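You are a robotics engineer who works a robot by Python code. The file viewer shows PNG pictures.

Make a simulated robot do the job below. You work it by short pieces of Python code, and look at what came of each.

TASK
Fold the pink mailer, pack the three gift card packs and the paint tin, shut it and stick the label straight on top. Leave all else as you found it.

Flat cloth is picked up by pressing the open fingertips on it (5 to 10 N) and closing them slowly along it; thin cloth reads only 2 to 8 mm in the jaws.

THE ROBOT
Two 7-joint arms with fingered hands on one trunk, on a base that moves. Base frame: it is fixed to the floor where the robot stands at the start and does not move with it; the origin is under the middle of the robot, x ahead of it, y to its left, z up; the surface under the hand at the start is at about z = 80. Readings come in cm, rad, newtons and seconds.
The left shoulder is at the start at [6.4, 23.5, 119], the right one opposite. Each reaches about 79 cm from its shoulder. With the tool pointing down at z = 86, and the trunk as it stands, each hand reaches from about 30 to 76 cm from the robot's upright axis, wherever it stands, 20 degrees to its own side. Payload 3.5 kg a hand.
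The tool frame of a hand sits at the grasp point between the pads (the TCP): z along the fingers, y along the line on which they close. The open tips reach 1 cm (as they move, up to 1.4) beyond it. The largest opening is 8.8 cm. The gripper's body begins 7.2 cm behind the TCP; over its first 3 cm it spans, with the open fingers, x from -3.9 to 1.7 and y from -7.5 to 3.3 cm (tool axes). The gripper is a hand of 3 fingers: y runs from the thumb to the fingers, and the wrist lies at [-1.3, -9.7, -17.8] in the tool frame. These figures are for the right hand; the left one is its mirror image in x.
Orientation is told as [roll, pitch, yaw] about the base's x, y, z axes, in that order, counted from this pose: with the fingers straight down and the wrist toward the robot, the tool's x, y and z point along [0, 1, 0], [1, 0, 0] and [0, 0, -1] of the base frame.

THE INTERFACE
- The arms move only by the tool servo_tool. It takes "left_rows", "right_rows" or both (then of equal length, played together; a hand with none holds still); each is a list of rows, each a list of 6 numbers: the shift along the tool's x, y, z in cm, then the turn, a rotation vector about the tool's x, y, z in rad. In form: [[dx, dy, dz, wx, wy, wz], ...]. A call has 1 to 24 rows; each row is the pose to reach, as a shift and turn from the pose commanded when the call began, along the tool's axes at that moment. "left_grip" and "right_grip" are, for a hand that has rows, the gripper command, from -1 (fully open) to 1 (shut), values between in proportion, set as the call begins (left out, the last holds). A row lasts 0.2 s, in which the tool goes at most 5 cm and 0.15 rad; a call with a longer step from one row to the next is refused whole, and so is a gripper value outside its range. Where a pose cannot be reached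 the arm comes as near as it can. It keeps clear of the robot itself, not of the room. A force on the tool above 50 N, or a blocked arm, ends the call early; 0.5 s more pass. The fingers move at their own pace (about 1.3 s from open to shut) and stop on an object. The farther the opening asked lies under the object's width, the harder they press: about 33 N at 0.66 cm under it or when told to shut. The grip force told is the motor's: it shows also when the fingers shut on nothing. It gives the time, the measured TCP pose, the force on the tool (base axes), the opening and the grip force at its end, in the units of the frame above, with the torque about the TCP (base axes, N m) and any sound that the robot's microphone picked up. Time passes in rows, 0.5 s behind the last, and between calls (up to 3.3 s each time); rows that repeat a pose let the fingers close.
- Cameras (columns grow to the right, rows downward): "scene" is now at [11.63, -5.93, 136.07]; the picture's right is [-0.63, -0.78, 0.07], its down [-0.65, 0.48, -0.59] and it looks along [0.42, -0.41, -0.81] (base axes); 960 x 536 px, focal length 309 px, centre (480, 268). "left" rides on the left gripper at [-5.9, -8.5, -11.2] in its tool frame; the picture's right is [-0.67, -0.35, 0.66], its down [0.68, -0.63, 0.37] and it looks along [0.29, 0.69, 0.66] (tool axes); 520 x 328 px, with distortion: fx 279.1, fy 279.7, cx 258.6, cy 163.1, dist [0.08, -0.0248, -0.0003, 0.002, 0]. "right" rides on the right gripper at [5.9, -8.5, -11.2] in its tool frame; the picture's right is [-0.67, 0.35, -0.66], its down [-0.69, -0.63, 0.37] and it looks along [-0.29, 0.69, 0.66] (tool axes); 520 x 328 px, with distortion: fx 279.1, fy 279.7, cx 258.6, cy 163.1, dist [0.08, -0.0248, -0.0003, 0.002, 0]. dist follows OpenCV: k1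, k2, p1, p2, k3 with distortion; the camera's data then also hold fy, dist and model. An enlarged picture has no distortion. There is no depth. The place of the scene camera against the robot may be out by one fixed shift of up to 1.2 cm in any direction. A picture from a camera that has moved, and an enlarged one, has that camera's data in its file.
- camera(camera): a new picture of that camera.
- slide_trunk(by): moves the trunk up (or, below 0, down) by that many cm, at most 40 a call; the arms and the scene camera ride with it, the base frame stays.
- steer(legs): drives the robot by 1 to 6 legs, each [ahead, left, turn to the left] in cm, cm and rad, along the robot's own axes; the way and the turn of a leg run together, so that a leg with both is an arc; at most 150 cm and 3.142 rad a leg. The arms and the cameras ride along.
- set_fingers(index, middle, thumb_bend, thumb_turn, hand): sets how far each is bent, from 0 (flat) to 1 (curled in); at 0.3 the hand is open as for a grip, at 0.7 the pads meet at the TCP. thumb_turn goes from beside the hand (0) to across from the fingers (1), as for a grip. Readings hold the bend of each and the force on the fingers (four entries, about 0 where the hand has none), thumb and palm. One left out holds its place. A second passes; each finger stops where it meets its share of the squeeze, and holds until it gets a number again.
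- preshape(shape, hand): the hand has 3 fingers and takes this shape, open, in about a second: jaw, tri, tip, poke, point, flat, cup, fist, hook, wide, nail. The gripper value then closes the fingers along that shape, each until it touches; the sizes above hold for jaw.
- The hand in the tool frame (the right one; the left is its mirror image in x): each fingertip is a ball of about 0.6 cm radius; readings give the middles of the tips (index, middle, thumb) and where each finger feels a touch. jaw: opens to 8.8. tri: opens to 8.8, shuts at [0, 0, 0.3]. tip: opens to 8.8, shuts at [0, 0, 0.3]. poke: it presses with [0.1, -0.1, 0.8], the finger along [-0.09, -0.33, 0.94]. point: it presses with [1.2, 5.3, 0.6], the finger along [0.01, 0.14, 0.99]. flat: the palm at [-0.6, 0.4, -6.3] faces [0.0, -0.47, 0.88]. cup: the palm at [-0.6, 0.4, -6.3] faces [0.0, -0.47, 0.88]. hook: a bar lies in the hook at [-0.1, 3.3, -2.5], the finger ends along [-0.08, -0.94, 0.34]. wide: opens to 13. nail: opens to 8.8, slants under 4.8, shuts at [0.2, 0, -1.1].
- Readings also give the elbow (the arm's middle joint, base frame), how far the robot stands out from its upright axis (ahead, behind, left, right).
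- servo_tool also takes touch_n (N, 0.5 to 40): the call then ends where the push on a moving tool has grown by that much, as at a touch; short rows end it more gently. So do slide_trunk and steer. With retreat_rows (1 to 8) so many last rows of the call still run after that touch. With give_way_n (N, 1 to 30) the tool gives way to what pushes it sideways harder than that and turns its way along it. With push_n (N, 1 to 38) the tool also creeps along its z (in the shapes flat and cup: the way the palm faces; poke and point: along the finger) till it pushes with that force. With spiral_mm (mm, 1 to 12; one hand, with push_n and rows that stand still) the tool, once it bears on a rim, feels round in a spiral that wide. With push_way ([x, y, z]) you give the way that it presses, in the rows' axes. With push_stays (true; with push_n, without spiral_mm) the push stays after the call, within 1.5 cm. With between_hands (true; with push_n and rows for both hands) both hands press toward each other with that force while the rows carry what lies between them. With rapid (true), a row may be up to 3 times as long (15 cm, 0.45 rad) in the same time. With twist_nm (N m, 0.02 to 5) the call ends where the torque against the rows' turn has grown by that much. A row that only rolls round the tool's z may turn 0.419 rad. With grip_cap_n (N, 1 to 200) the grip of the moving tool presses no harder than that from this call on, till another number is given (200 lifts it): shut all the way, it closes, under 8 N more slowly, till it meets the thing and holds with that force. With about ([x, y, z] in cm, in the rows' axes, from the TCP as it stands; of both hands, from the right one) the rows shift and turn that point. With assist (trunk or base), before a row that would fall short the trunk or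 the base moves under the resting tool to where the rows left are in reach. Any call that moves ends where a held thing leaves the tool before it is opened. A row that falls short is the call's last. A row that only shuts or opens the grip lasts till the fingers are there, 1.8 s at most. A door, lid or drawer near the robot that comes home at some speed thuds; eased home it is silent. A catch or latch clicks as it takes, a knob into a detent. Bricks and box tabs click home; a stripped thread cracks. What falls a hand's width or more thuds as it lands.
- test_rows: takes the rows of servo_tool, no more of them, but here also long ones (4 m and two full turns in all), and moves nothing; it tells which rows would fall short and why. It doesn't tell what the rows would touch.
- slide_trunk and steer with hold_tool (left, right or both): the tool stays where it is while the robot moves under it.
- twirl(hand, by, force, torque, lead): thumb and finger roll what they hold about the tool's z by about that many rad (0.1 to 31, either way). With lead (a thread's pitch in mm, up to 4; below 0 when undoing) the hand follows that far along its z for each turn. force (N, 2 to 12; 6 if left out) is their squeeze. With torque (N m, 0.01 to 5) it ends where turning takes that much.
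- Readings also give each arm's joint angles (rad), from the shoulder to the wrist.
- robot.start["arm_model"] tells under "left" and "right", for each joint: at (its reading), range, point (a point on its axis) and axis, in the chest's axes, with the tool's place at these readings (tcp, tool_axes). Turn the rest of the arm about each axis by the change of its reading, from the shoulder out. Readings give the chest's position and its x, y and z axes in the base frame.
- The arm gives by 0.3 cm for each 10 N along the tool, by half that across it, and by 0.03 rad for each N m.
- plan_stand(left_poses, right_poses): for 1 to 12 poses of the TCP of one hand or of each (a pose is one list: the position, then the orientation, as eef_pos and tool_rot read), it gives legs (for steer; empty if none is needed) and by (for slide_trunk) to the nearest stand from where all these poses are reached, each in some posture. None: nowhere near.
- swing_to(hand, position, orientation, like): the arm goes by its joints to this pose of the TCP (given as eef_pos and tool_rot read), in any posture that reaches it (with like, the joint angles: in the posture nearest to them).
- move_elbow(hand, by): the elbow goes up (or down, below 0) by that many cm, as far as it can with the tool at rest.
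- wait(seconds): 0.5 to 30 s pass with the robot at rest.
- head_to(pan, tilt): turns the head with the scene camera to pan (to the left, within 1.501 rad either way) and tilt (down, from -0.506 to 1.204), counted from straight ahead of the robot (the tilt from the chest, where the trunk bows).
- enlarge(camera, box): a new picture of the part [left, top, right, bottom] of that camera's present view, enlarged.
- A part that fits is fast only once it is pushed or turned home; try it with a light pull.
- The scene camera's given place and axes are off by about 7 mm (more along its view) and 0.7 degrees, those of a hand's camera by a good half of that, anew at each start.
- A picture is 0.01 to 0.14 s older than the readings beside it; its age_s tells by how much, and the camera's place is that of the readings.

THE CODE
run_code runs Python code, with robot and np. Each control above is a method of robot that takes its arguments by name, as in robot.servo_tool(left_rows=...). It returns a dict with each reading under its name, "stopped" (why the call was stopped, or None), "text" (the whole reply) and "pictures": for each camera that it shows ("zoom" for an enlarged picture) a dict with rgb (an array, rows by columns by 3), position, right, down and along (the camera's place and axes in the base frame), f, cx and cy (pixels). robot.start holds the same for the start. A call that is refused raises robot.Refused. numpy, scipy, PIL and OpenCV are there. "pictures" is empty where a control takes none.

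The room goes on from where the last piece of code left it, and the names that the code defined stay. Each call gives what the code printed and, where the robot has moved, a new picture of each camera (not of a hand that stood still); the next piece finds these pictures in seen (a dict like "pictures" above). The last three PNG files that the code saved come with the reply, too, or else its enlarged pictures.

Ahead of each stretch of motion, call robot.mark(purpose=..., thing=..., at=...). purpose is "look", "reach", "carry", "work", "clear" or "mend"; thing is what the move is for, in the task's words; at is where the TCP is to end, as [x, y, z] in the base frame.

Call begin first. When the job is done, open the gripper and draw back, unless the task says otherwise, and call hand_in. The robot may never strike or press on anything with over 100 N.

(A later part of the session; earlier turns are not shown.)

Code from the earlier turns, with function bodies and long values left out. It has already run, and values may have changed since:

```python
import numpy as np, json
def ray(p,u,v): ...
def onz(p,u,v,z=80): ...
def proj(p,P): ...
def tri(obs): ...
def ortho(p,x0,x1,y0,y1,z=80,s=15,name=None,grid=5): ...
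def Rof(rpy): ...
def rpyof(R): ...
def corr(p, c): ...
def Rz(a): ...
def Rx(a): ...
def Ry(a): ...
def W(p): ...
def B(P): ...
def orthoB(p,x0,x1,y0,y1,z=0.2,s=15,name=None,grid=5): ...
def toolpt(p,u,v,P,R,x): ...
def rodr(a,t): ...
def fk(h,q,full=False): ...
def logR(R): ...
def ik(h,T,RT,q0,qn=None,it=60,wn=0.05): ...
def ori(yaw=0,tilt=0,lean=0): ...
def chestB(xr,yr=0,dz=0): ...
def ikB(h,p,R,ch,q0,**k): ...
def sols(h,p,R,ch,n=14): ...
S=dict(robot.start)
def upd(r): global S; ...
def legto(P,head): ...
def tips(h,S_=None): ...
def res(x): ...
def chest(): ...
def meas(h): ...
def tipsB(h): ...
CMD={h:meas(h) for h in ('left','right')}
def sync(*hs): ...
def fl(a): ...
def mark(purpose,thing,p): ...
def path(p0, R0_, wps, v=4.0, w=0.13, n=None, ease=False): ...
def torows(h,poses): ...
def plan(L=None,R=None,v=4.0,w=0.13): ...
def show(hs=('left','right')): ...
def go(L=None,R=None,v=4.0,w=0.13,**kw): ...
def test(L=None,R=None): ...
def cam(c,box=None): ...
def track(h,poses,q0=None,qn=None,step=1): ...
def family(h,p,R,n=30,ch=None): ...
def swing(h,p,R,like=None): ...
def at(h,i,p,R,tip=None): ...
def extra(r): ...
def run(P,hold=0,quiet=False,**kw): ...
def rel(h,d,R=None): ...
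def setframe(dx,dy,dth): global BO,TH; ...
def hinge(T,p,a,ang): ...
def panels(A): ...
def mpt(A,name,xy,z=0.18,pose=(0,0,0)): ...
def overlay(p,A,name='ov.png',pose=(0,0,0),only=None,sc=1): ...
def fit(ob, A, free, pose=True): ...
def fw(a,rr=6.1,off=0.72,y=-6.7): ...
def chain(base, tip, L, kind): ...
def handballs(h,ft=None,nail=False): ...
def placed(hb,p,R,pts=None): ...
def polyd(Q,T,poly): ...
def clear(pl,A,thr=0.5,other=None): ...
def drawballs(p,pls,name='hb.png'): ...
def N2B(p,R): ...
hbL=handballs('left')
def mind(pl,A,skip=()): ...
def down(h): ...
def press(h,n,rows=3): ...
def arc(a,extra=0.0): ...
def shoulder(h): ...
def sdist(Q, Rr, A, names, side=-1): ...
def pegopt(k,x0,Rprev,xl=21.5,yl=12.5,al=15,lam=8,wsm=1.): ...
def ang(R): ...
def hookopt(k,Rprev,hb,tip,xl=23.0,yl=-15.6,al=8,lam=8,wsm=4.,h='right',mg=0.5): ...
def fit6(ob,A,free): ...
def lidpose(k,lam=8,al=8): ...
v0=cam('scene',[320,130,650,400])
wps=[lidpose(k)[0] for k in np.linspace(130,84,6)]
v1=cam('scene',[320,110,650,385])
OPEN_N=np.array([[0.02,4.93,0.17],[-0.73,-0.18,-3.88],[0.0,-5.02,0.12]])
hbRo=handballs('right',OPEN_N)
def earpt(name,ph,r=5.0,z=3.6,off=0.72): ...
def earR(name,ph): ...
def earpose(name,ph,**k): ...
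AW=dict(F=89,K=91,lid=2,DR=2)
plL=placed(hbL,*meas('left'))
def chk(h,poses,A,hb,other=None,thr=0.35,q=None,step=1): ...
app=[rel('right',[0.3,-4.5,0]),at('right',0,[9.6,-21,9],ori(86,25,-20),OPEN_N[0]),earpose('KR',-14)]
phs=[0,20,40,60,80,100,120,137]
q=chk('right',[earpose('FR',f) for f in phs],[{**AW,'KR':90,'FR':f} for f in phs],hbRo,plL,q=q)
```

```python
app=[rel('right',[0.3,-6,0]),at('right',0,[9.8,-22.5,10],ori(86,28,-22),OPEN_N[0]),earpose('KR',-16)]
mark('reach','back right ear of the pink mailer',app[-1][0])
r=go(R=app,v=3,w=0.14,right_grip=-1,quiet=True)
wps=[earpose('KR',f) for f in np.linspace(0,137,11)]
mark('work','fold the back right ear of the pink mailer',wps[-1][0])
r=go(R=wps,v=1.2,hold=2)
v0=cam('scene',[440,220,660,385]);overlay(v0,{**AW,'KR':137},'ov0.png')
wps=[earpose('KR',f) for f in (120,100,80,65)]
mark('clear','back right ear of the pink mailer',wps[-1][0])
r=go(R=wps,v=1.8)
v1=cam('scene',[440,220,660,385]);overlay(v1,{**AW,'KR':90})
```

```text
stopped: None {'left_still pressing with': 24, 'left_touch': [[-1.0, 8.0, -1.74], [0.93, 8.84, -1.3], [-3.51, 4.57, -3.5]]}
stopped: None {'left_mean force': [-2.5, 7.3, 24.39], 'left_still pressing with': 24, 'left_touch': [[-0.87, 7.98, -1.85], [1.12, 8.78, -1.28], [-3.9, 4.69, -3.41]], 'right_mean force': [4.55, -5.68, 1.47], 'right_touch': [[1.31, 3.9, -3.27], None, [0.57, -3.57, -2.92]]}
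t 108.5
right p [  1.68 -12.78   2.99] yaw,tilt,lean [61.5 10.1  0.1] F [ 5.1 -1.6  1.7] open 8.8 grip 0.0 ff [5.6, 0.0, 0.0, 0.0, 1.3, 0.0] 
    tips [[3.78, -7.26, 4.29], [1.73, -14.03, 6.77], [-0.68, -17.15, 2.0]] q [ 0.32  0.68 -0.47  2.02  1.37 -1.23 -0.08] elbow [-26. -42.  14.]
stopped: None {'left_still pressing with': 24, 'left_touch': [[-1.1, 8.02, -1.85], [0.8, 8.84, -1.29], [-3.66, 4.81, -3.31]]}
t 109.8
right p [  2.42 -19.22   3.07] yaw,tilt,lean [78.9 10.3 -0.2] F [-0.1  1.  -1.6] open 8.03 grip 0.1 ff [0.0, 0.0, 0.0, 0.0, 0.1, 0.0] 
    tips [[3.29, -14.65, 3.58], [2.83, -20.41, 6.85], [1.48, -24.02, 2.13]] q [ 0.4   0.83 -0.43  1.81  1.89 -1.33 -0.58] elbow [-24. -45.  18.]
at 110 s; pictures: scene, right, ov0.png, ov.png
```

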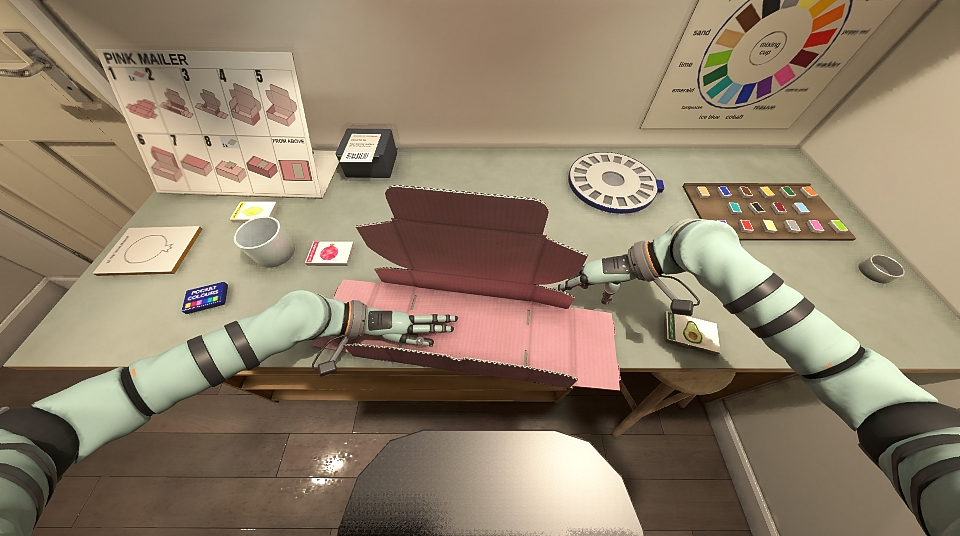

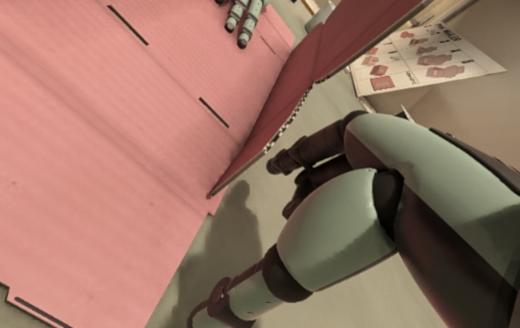

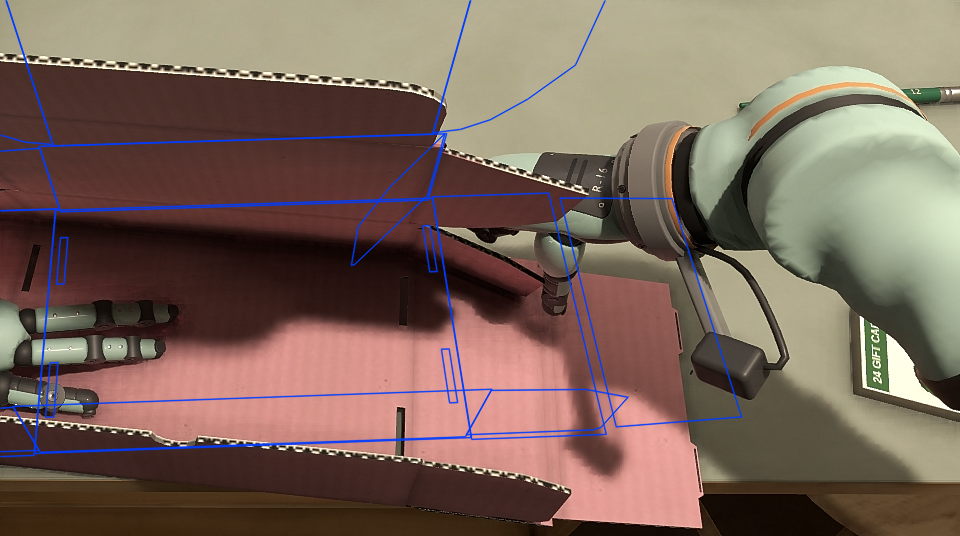

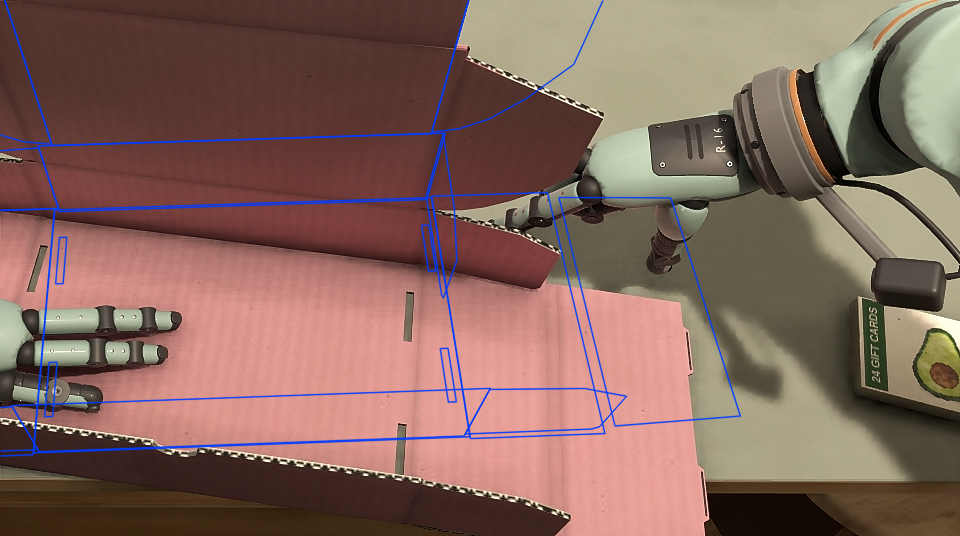

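```python
print('pushed state')
a0,ps0=fit([(v0,'base',(4.1,-11.23),(404,301)),(v0,'base',(4.1,11.23),(31,268)),(v0,'IR',(7.1,-27),(669,284)),(v0,'IR',(-7.1,-27),(701,527)),(v0,'FR',(-13.2,-18.85),(569,490)),(v0,'DR',(27.1,-17.15),(590,190)),(v0,'lid',(30.1,-10.8),(444,148)),(v0,'K',(15.1,-11.6),(437,229)),(v0,'KR',(13.2,-18.85),(546,284)),(v0,'KR',(8.45,-18.85),(524,298))],{**AW,'K':105,'KR':20},['F','K','lid','KR','DR'])
print('now')
a1,ps1=fit([(v1,'base',(4.1,-11.23),(409,316)),(v1,'base',(4.1,11.23),(38,269)),(v1,'IR',(7.1,-27),(681,303)),(v1,'FR',(-13.2,-18.85),(569,516)),(v1,'DR',(27.1,-17.15),(603,115)),(v1,'lid',(30.1,-10.8),(468,48)),(v1,'K',(15.1,-11.6),(436,210)),(v1,'KR',(13.2,-18.85),(560,252)),(v1,'KR',(8.45,-18.85),(543,286))],{**AW,'K':95,'KR':10},['F','K','lid','KR','DR'])
overlay(v0,a0,'ov0.png',pose=ps0)
setframe(*ps1);show()
v2=cam('scene',[310,170,700,410]);overlay(v2,a1)
```

```text
pushed state
pose [-1.899  2.59  -0.149] {'F': 90.3, 'K': 108.6, 'lid': -0.1, 'KR': 17.4, 'DR': 3.3} res [ -1.8   1.6  -0.4  -2.8  -0.8  -0.1  -0.3   1.2   0.   -0.    2.7   0.2   8.7   0.4 -11.9  -1.5  -1.5   1.    1.2  -1.2]
now
pose [-2.437  2.313 -0.18 ] {'F': 88.6, 'K': 94.5, 'lid': 0.8, 'KR': 5.5, 'DR': 5.2} res [-0.2 -0.1 -0.9 -1.4 -1.6  1.6  2.4 -0.1  0.2  0.   0.  -0.  -0.5 -0.3  1.6  0.4 -1.7 -0.4]
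frame [ 32.873 -30.806  80.05 ] -0.36174166774753275
left p [-0.74 10.03 -4.14] yaw,tilt,lean [-74.7  21.2   6.1] F [-3.4  1.9 23. ] open 0.0 grip 0.0 ff [16.6, 4.1, 0.1, 0.0, 2.5, 0.0] 
    tips [[-0.53, 3.0, 0.6], [1.6, 2.6, 0.65], [-3.69, 6.13, 0.87]] q [ 0.39  0.96 -0.87  1.79  2.04 -0.66 -1.24] elbow [-27.  40.  20.]
right p [  8.64 -20.31   3.07] yaw,tilt,lean [89.3 10.3 -0.2] F [-0.3  1.  -1.6] open 8.03 grip 0.1 ff [0.0, 0.0, 0.0, 0.0, 0.1, 0.0] 
    tips [[8.68, -15.66, 3.58], [9.26, -21.41, 6.85], [8.58, -25.2, 2.13]] q [ 0.4   0.83 -0.43  1.81  1.89 -1.33 -0.58] elbow [-13. -50.  18.]
at 112 s; pictures: ov0.png, ov.png
```

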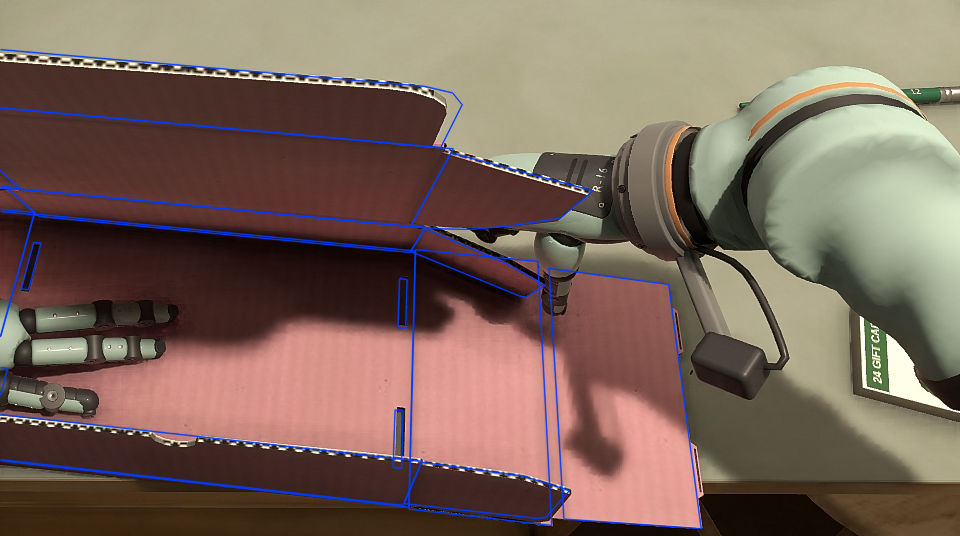

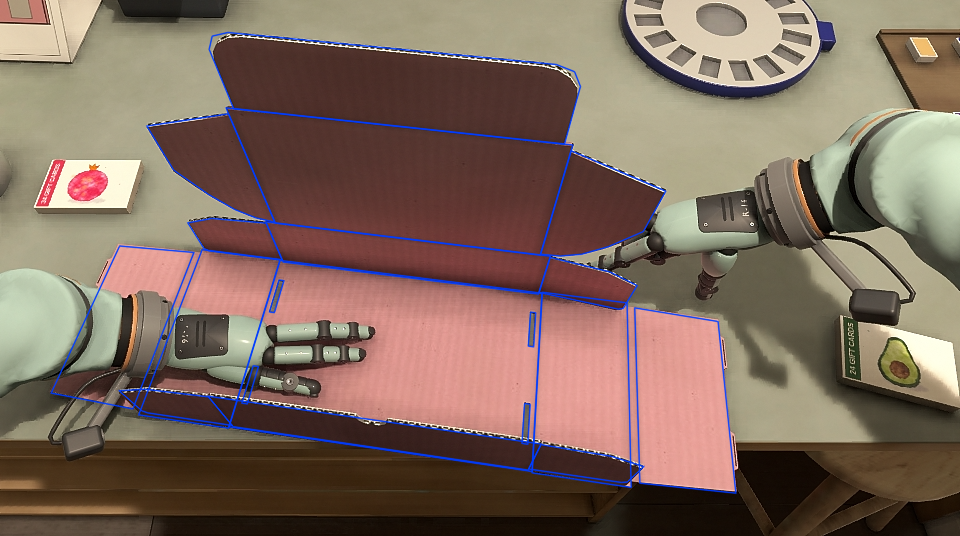

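```python
def edge_x(y):
    a=B(np.array([45.38,-37.18,80.05])+Rz(-0.2157)@[-20.6,0,0]);b=B(np.array([45.38,-37.18,80.05])+Rz(-0.2157)@[-20.6,10,0])
    return a[0]+(b[0]-a[0])*(y-a[1])/(b[1]-a[1])
print([round(edge_x(y),1) for y in (-27,-19,-12,0,12,27)])
plL=placed(hbL,*meas('left'));print(clear(plL,a1,0.8))
def earR(name,ph):
    if name=='KR': return ori(np.interp(ph,[0,30,70,137],[116,100,82,62]),np.interp(ph,[0,60,137],[1,2,6]),0)
    if name=='FR': return ori(np.interp(ph,[0,30,70,137],[38,55,80,102]),np.interp(ph,[0,60,137],[1,2,6]),0)
    if name=='KL': return ori(-np.interp(ph,[0,30,70,137],[116,100,82,62]),np.interp(ph,[0,60,137],[1,2,6]),0)
    if name=='FL': return ori(-np.interp(ph,[0,30,70,137],[38,55,80,102]),np.interp(ph,[0,60,137],[1,2,6]),0)
def earpose(name,ph): return at('right',0,earpt(name,ph,r=np.interp(ph,[0,60,137],[6.0,5.8,5.5]),z=np.interp(ph,[0,60,137],[1.35,1.5,2.2])),earR(name,ph),OPEN_N[0])
AW=dict(F=89,K=93,lid=1,DR=5)
phs=[0,15,30,45,60,80,100,120,137]
q=chk('right',[earpose('KR',f) for f in phs],[{**AW,'KR':f} for f in phs],hbRo,plL)
q=chk('right',[earpose('FR',f) for f in phs],[{**AW,'KR':90,'FR':f} for f in phs],hbRo,plL,q=q)
sync('right')
mark('mend','back right ear of the pink mailer',earpose('KR',-3)[0])
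r=go(R=[earpose('KR',-3)],v=1.5,quiet=True)
wps=[earpose('KR',f) for f in np.linspace(5,65,6)]
mark('work','fold the back right ear of the pink mailer',wps[-1][0])
r=go(R=wps,v=0.5,touch_n=5,hold=2)
v1=cam('scene',[440,220,660,385]);overlay(v1,{**AW,'KR':65})
```

```text
[np.float64(-3.1), np.float64(-4.3), np.float64(-5.3), np.float64(-7.1), np.float64(-8.9), np.float64(-11.1)]
[('base', 'i1', 0.3), ('base', 'i2', -0.6), ('base', 'm1', 0.4), ('base', 'm2', -0.6), ('base', 't0', -1.3), ('base', 't1', -0.8), ('base', 't2', -0.8), ('FL', 'brk', 0.1), ('FL', 'wrist', 0.8), ('SL', 't0', -1.3), ('SL', 't1', -0.5), ('table', 'i1', 0.5), ('table', 'i2', -0.5), ('table', 'm1', 0.6), ('table', 'm2', -0.6), ('table', 't0', -1.5), ('table', 't1', -1.5), ('table', 't2', -1.4)]
0 [ 10.5 -22.    1.4] [116.   1.   0.] [ 0.66  0.8  -0.62  1.52  2.13 -1.7  -0.85] 0.0 [('KR', 'i0', -0.1), ('KR', 'i1', -0.2), ('KR', 'i2', -0.2)]
1 [  8.3 -22.2   1.4] [108.   1.   0.] [ 0.55  0.85 -0.58  1.68  2.03 -1.57 -0.74] 0.0 [('KR', 'i0', -0.0), ('KR', 'i1', -0.1), ('KR', 'i2', -0.1)]
2 [  6.1 -21.9   1.5] [100.   1.   0.] [ 0.45  0.89 -0.55  1.82  1.91 -1.45 -0.61] 0.0 [('KR', 'i0', 0.1), ('KR', 'i1', -0.1), ('KR', 'i2', -0.1)]
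3 [  4.3 -21.2   1.5] [93.  2.  0.] [ 0.38  0.9  -0.54  1.94  1.78 -1.35 -0.48] 0.0 [('KR', 'i0', 0.2), ('KR', 'i1', -0.1), ('KR', 'i2', -0.1)]
4 [  2.7 -20.    1.5] [86.  2. -0.] [ 0.32  0.9  -0.54  2.04  1.63 -1.28 -0.31] 0.0 [('KR', 'i0', 0.3), ('KR', 'i1', -0.0), ('KR', 'i2', -0.0)]
5 [  1.2 -18.1   1.6] [79.  3.  0.] [ 0.26  0.86 -0.55  2.13  1.44 -1.23 -0.11] 0.0 [('KR', 'i1', 0.0), ('KR', 'i2', 0.0)]
6 [  0.5 -16.1   1.7] [73.  4.  0.] [ 0.24  0.79 -0.57  2.18  1.27 -1.24  0.06] 0.0 [('KR', 'i1', 0.1), ('KR', 'i2', 0.0)]
7 [  0.5 -14.    1.8] [67.  5.  0.] [ 0.23  0.71 -0.58  2.2   1.12 -1.27  0.21] 0.0 [('KR', 'i1', 0.1), ('KR', 'i2', 0.0)]
8 [  1.  -12.4   1.9] [62.  6.  0.] [ 0.22  0.63 -0.59  2.2   1.01 -1.3   0.32] 0.0 [('KR', 'i1', 0.2), ('KR', 'i2', 0.0)]
0 [-12.2 -20.7   1.4] [38.  1.  0.] [-0.41  0.67 -0.56  2.49  0.46 -1.36  0.65] 7.1 [('FR', 'i1', -0.0), ('FR', 'i2', -0.1)]
1 [-10.1 -21.1   1.4] [46.  1.  0.] [-0.29  0.77 -0.51  2.49  0.66 -1.3   0.54] 4.2 [('FR', 'i1', -0.0), ('FR', 'i2', -0.1)]
2 [ -8.1 -21.1   1.5] [55.  1. -0.] [-0.17  0.86 -0.5   2.49  0.85 -1.23  0.42] 0.3 [('FR', 'i1', 0.0), ('FR', 'i2', -0.1)]
3 [ -6.1 -20.7   1.5] [64.  2.  0.] [-0.03  0.94 -0.53  2.42  1.03 -1.16  0.26] 0.0 [('FR', 'i1', 0.0), ('FR', 'i2', -0.1)]
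4 [ -4.3 -19.9   1.5] [74.  2.  0.] [ 0.12  0.98 -0.59  2.33  1.22 -1.12  0.08] 0.0 [('FR', 'i1', 0.0), ('FR', 'i2', -0.0)]
5 [ -2.6 -18.2   1.6] [83.  3.  0.] [ 0.27  0.97 -0.66  2.23  1.4  -1.12 -0.12] 0.0 [('FR', 'i1', 0.1), ('FR', 'i2', 0.0)]
6 [ -1.9 -16.3   1.7] [90.  4.  0.] [ 0.36  0.93 -0.71  2.16  1.5  -1.14 -0.23] 0.0 [('FR', 'i1', 0.1), ('FR', 'i2', 0.1)]
7 [ -1.8 -14.3   1.8] [96.  5.  0.] [ 0.43  0.88 -0.76  2.11  1.59 -1.18 -0.32] 0.0 [('FR', 'i1', 0.1), ('FR', 'i2', 0.1)]
8 [ -2.3 -12.9   1.9] [102.   6.   0.] [ 0.48  0.85 -0.79  2.07  1.66 -1.21 -0.39] 0.0 [('FR', 'i1', 0.1), ('FR', 'i2', 0.1)]
stopped: None {'left_still pressing with': 24, 'left_touch': [[-1.04, 8.0, -1.82], [0.74, 8.8, -1.34], [-3.8, 4.82, -3.46]]}
stopped: None {'left_mean force': [-2.78, 3.74, 23.65], 'left_still pressing with': 24, 'left_touch': [[-0.98, 7.94, -1.86], [0.89, 8.77, -1.38], [-3.95, 4.81, -3.43]], 'right_mean force': [0.49, -0.56, 0.03], 'right_touch': [[0.41, 4.73, 0.13], None, None]}
t 117.8
right p [  2.22 -19.52   1.39] yaw,tilt,lean [84.3  2.1 -0.1] F [ 0.4 -0.5  0.4] open 8.15 grip 0.0 ff [0.6, 0.0, 0.1, 0.1, 0.1, 0.1] 
    tips [[2.56, -15.45, 1.19], [2.8, -20.12, 5.28], [1.71, -24.47, 1.16]] q [ 0.28  0.86 -0.51  2.08  1.56 -1.31 -0.24] elbow [-16. -52.  18.]
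at 118 s; pictures: scene, right, left, ov.png
```

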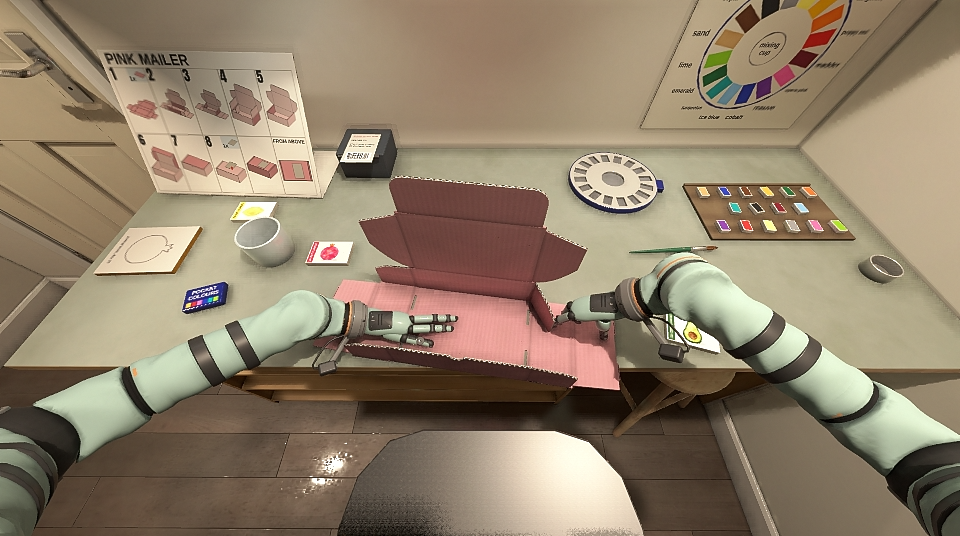

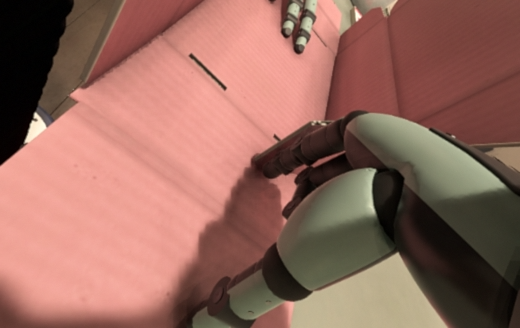

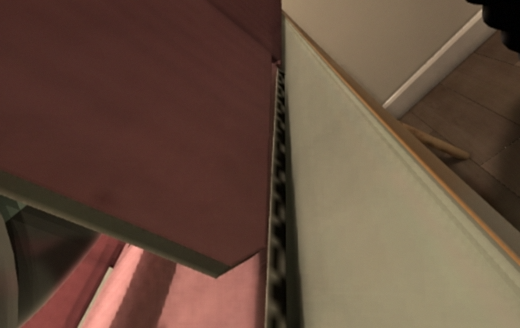

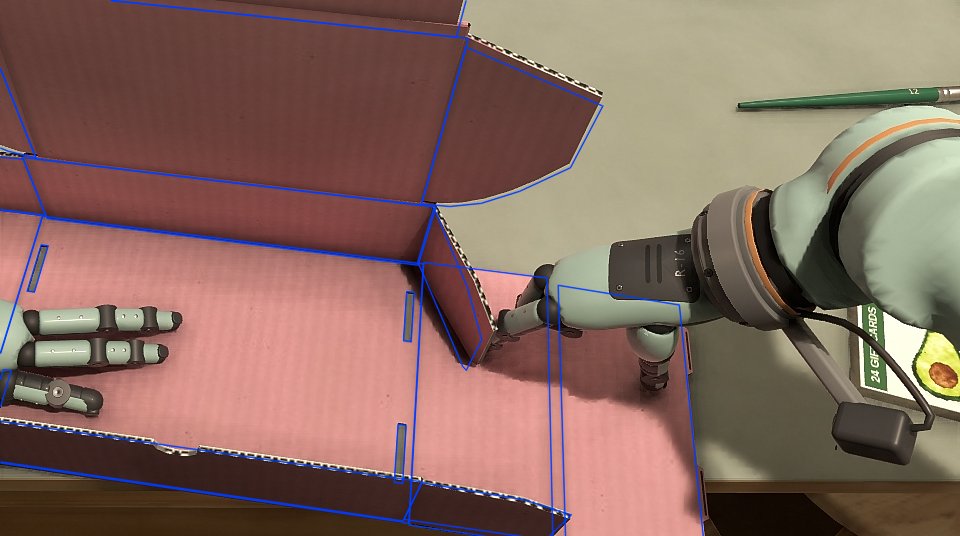

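```python
print(S['right_fingertips'],S['right_bend'])
def earpose(name,ph):
    h='right' if name[1]=='R' else 'left'
    return at(h,0,earpt(name,ph,r=np.interp(ph,[0,60,137],[6.0,5.8,5.5]),z=np.interp(ph,[0,60,137],[1.35,1.5,2.0])),earR(name,ph))
wps=[earpose('KR',f) for f in np.linspace(75,137,6)]
mark('work','fold the back right ear of the pink mailer',wps[-1][0])
r=go(R=wps,v=0.6,touch_n=5,hold=2)
v0=cam('scene',[440,220,660,385]);overlay(v0,{**AW,'KR':137},'ov0.png')
wps=[earpose('KR',f) for f in (120,100,80,68)]
mark('clear','back right ear of the pink mailer',wps[-1][0])
r=go(R=wps,v=1.8)
v1=cam('scene',[440,220,660,385]);overlay(v1,{**AW,'KR':90})
```

```text
[[0.07, 4.08, 0.35], [-0.64, -0.4, -3.91], [0.01, -4.98, 0.05]] [0.37, 0.93, 0.3, 0.97]
stopped: None {'left_mean force': [-3.19, 1.95, 24.36], 'left_still pressing with': 24, 'left_touch': [[-1.04, 8.01, -1.84], [0.89, 8.82, -1.31], [-3.66, 4.88, -3.31]], 'right_mean force': [-0.82, -0.87, -0.32], 'right_touch': [[-0.22, 4.65, 0.2], None, None]}
t 122.8
right p [  1.53 -11.72   1.83] yaw,tilt,lean [61.9  6.  -0.1] F [ 0.1 -1.3  1.1] open 7.6 grip 0.1 ff [1.2, 0.0, 0.0, 0.0, 0.1, 0.0] 
    tips [[3.32, -8.14, 1.87], [1.7, -12.73, 5.68], [-0.81, -16.08, 1.26]] q [ 0.22  0.57 -0.57  2.19  1.   -1.36  0.31] elbow [-19. -45.  12.]
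stopped: None {'left_still pressing with': 24, 'left_touch': [[-1.08, 7.98, -1.81], [0.81, 8.78, -1.31], [-3.44, 4.78, -3.45]]}
t 124.1
right p [  2.3  -18.38   1.7 ] yaw,tilt,lean [83.   2.3  0.1] F [0.5 0.3 0.5] open 8.29 grip 0.0 ff [0.0, 0.1, 0.1, 0.0, 0.0, 0.0] 
    tips [[2.9, -13.55, 1.68], [2.87, -19.01, 5.59], [1.68, -23.31, 1.45]] q [ 0.3   0.84 -0.54  2.09  1.52 -1.3  -0.18] elbow [-16. -51.  18.]
at 124 s; pictures: scene, right, left, ov0.png, ov.png
```

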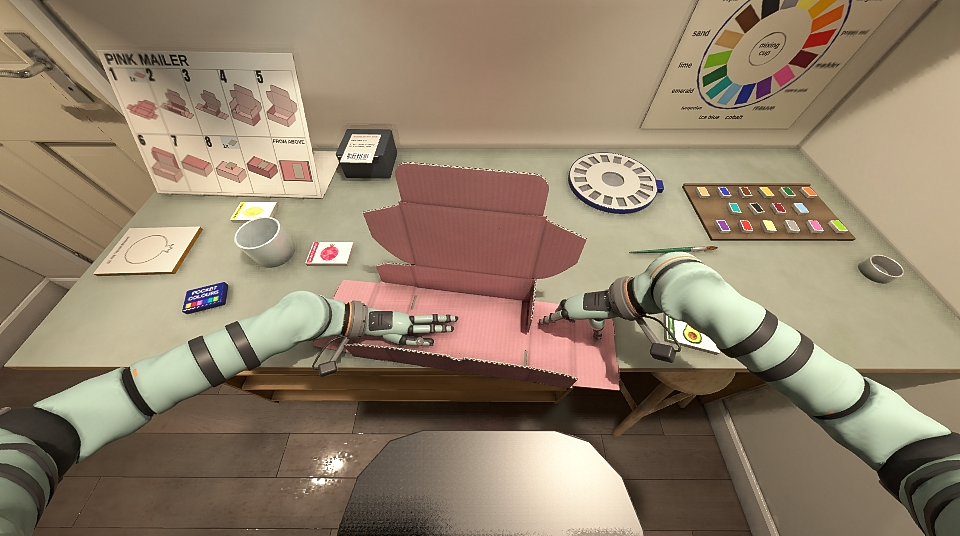

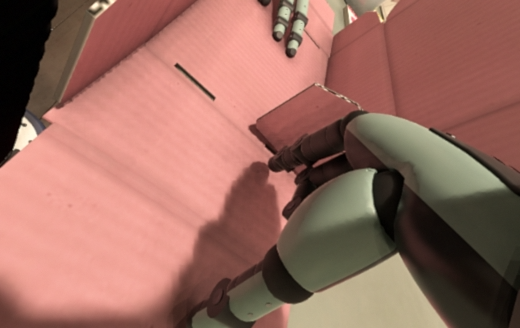

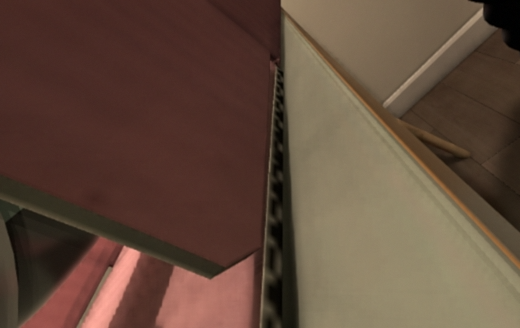

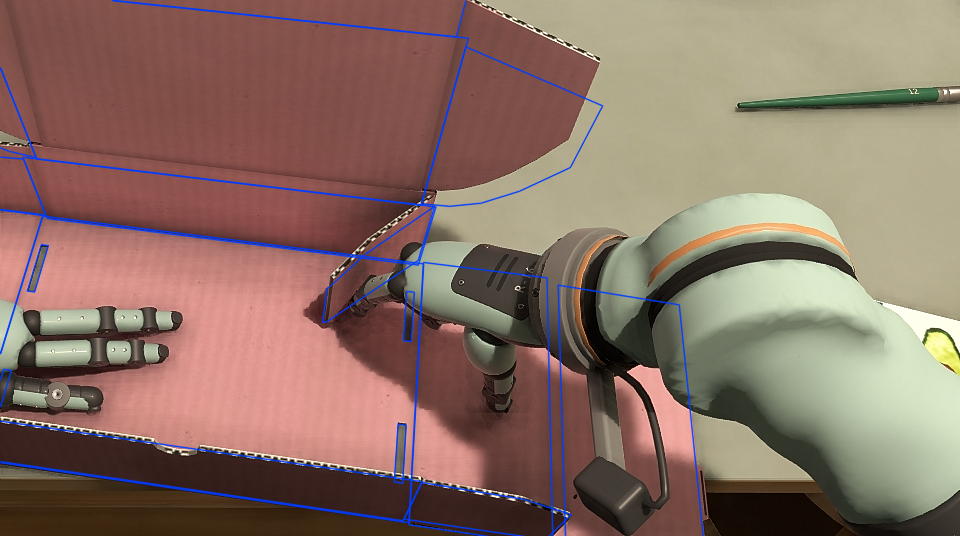

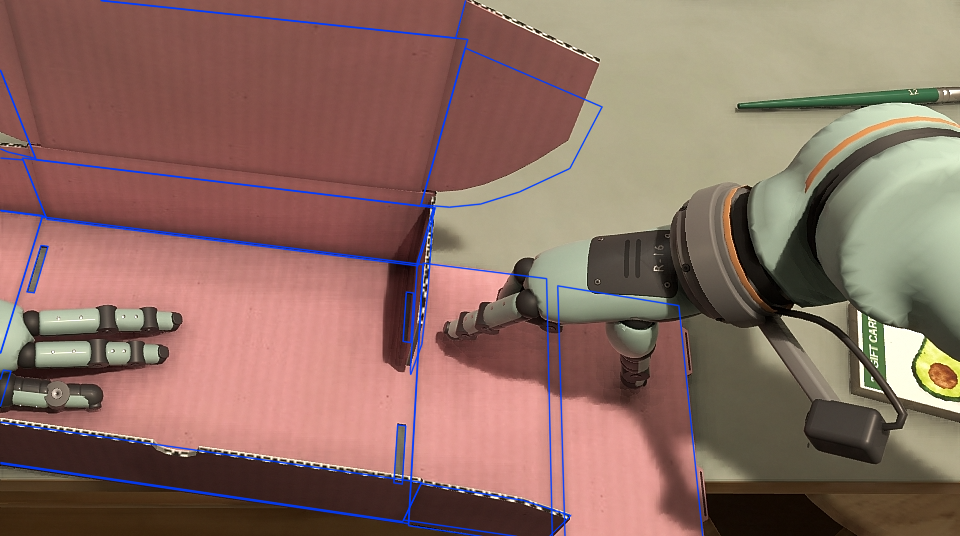

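```python
TIPD=np.array([0.07,4.08,0.35]);hbRd=handballs('right',[TIPD,[-0.64,-0.4,-3.91],[0,-5,.05]])
def fear(ph):
    R=ori(np.interp(ph,[-15,0,35,70,137],[48,48,55,76,100]),np.interp(ph,[-15,0,35,58,137],[26,24,14,3,5]),0)
    return at('right',0,earpt('FR',ph,r=np.interp(ph,[0,60,137],[6.0,5.8,5.5]),z=np.interp(ph,[0,35,60,137],[1.6,1.7,1.6,2.0])),R,TIPD)
AW=dict(F=89,K=86,lid=1,DR=5,KR=92)
app=[at('right',0,[-2,-22,3.2],ori(75,6),TIPD),at('right',0,[-8.5,-22,3.2],ori(56,20),TIPD),at('right',0,[-10.6,-19.6,2.0],ori(50,25),TIPD),fear(-15)]
hbRo=handballs('right')
q=chk('right',path(*CMD['right'],app,v=2.5),AW,hbRo,plL,thr=0.6,step=3)
phs=[0,15,30,40,50,60,80,100,120,133]
q=chk('right',[fear(f) for f in phs],[{**AW,'FR':f} for f in phs],hbRd,plL,q=q)
test(R=app+[fear(f) for f in phs])
```

```text
0 [  0.9 -20.3   2.1] [81.  3. -0.] [ 0.21  0.89 -0.48  2.14  1.52 -1.25 -0.2 ] 0.0 []
3 [ -3.2 -26.    3.1] [74.  6. -0.] [-0.12  1.02 -0.27  2.29  1.54 -1.07 -0.31] 0.0 []
5 [ -7.8 -25.6   2.5] [63. 15. -1.] [-0.46  0.88 -0.16  2.4   1.33 -0.84 -0.41] 0.0 [('table', 't2', 0.6)]
6 [-10.1 -25.4   2.2] [57. 19. -0.] [-0.62  0.79 -0.15  2.42  1.27 -0.7  -0.53] 0.0 [('table', 't2', -0.1)]
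7 [-11.7 -24.1   1.4] [53. 22. -0.] [-0.71  0.69 -0.2   2.42  1.21 -0.6  -0.65] 0.0 [('table', 't2', -1.1)]
8 [-13.  -22.4   0.5] [50. 25. -0.] [-0.76  0.6  -0.27  2.39  1.16 -0.5  -0.76] 0.0 [('table', 't1', -0.4), ('table', 't2', -2.2)]
9 [-12.4 -20.1   0.1] [48. 26.  0.] [-0.74  0.47 -0.31  2.38  1.06 -0.54 -0.73] 0.0 [('table', 't1', -0.9), ('table', 't2', -2.7)]
0 [-10.9 -20.5   0.3] [48. 24.  0.] [-0.7   0.43 -0.26  2.39  1.04 -0.67 -0.62] 0.0 [('FR', 'i1', 0.2), ('FR', 'i2', -0.1), ('table', 't1', -0.6), ('table', 't2', -2.4)]
1 [ -9.2 -20.7   0.6] [51. 20.  0.] [-0.59  0.43 -0.23  2.41  1.02 -0.88 -0.45] 0.0 [('FR', 'i1', 0.2), ('FR', 'i2', -0.1), ('table', 't1', 0.2), ('table', 't2', -1.8)]
2 [ -7.6 -20.4   0.9] [54. 15.  0.] [-0.47  0.44 -0.22  2.41  1.03 -1.08 -0.29] 0.0 [('FR', 'i1', 0.1), ('FR', 'i2', -0.1), ('table', 't2', -1.1)]
3 [ -6.5 -20.    1.2] [58. 12.  0.] [-0.36  0.47 -0.23  2.4   1.07 -1.23 -0.17] 0.0 [('FR', 'i1', -0.0), ('FR', 'i2', -0.1), ('table', 't2', -0.5)]
4 [ -5.3 -19.6   1.5] [64.  7.  0.] [-0.21  0.53 -0.27  2.38  1.16 -1.4  -0.07] 0.0 [('FR', 'i0', 0.3), ('FR', 'i1', -0.1), ('FR', 'i2', -0.1), ('IR', 't2', 0.1), ('table', 't2', 0.2)]
5 [ -4.3 -19.    1.7] [70.  3.  0.] [-0.08  0.57 -0.32  2.34  1.25 -1.52 -0.01] 0.0 [('FR', 'i0', 0.1), ('FR', 'i1', -0.2), ('FR', 'i2', -0.2)]
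6 [ -2.8 -17.3   1.8] [80.  4.  0.] [ 0.05  0.59 -0.36  2.24  1.39 -1.54 -0.11] 0.0 [('FR', 'i0', 0.1), ('FR', 'i1', -0.2), ('FR', 'i2', -0.2)]
7 [ -2.1 -15.4   1.9] [87.  4.  0.] [ 0.15  0.58 -0.41  2.17  1.47 -1.57 -0.18] 0.0 [('FR', 'i0', 0.1), ('FR', 'i1', -0.2), ('FR', 'i2', -0.2)]
8 [ -2.1 -13.5   1.9] [94.  5.  0.] [ 0.23  0.57 -0.47  2.12  1.54 -1.6  -0.24] 0.0 [('FR', 'i0', 0.1), ('FR', 'i1', -0.1), ('FR', 'i2', -0.1)]
9 [ -2.4 -12.4   2. ] [99.  5.  0.] [ 0.27  0.55 -0.5   2.09  1.59 -1.62 -0.28] 0.0 [('FR', 'i0', 0.0), ('FR', 'i1', -0.1), ('FR', 'i2', -0.1)]
every row is in reach
right fingertips at the last pose, as now bent (base frame): [[27.3, -36.8, 82.2], [26.8, -42.3, 85.8], [25.2, -46.4, 81.5]]
at 124 s; pictures: scene
```

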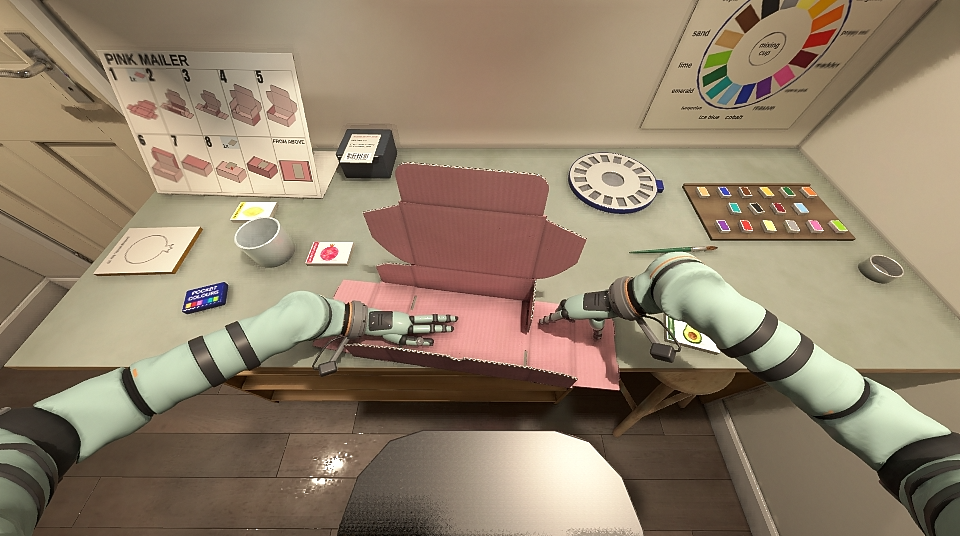

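```python
def tabled(Q):
    ex=np.array([edge_x(0),edge_x(10)]);dx=np.maximum(0,(ex[0]+(ex[1]-ex[0])*Q[:,1]/10-Q[:,0])*.99)
    dz=np.where(Q[:,2]>0,Q[:,2],np.minimum(0,Q[:,2]+4))
    return np.where(dx>0,np.hypot(dx,dz),Q[:,2])
def clear(pl,A,thr=0.5,other=None):
    N,Q,Rr=pl;out=[]
    for n,(T,poly) in panels(A).items():
        if n[0]=='s':continue
        d=polyd(Q,T,poly)-Rr
        for part in np.unique(N[d<thr]): out.append((n,str(part),round(float(d[N==part].min()),1)))
    d=tabled(Q)-Rr
    for part in np.unique(N[d<thr]): out.append(('table',str(part),round(float(d[N==part].min()),1)))
    if other is not None:
        D=np.linalg.norm(Q[:,None]-other[1][None],axis=2)-Rr[:,None]-other[2][None];i,j=np.unravel_index(D.argmin(),D.shape)
        if D[i,j]<2: out.append(('HAND',str(N[i])+'/'+str(other[0][j]),round(float(D[i,j]),1)))
    return out
def fear(ph):
    R=ori(np.interp(ph,[-15,0,35,70,137],[48,48,54,76,100]),np.interp(ph,[-15,0,30,50,137],[26,24,13,3,4]),0)
    return at('right',0,earpt('FR',ph,r=np.interp(ph,[0,60,137],[6.0,5.8,5.5]),z=np.interp(ph,[0,35,60,137],[1.6,1.7,1.75,2.0])),R,TIPD)
app[-1]=fear(-15)
phs=list(np.linspace(0,133,13))
for f in phs:
    c_=[x for x in clear(placed(hbRd,*fear(f)),{**AW,'FR':f},0.45) if x[0]!='FR']
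    if c_:print(f,c_)
mark('reach','front right ear of the pink mailer',app[-1][0])
r=go(R=app,v=2.6,quiet=True)
wps=[fear(f) for f in phs]
mark('work','fold the front right ear of the pink mailer',wps[-1][0])
r=go(R=wps,v=0.65,touch_n=5)
v0=cam('scene',[440,240,660,405]);overlay(v0,{**AW,'FR':128},'ov0.png')
if not r['stopped']:
    wps=[fear(f) for f in (118,100,82,68)]
    mark('clear','front right ear of the pink mailer',wps[-1][0])
    r=go(R=wps,v=1.8)
v1=cam('scene',[440,240,660,405]);overlay(v1,{**AW,'FR':90})
```

```text
stopped: None {'left_still pressing with': 24, 'left_touch': [[-1.01, 7.98, -1.77], [0.83, 8.83, -1.3], [-3.51, 4.58, -3.38]]}
stopped: None {'left_still pressing with': 24, 'left_touch': [[-0.98, 8.01, -1.81], [0.9, 8.84, -1.32], [-3.46, 4.67, -3.41]], 'right_touch': [[-0.38, 5.27, 0.49], None, None]}
stopped: None {'left_still pressing with': 24, 'left_touch': [[-0.93, 7.89, -1.78], [0.93, 8.77, -1.27], [-3.69, 4.69, -3.38]], 'right_touch': [[0.38, 4.63, 0.14], None, None]}
t 134.0
right p [ -2.4  -12.47   2.06] yaw,tilt,lean [98.2  3.8 -0.1] F [ 1.2 -0.3  0. ] open 7.58 grip 0.1 ff [1.0, 0.0, 0.0, 0.1, 0.0, 0.0] 
    tips [[-3.16, -8.56, 1.93], [-1.68, -13.03, 5.94], [-1.71, -17.39, 1.68]] q [ 0.26  0.53 -0.48  2.11  1.58 -1.68 -0.24] elbow [-17. -44.  12.]
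stopped: None {'left_still pressing with': 24, 'left_touch': [[-0.99, 7.96, -1.79], [0.92, 8.81, -1.35], [-3.77, 4.81, -3.37]]}
t 135.3
right p [ -3.47 -18.32   1.9 ] yaw,tilt,lean [74.7  3.5 -0.3] F [ 0.2 -0.2 -0.2] open 8.31 grip 0.0 ff [0.0, 0.1, 0.0, 0.0, 0.1, 0.0] 
    tips [[-2.17, -13.61, 2.01], [-3.04, -19.1, 5.78], [-4.79, -23.11, 1.55]] q [-0.02  0.57 -0.32  2.31  1.33 -1.56 -0.06] elbow [-26. -47.  12.]
at 135 s; pictures: scene, right, ov0.png, ov.png
```

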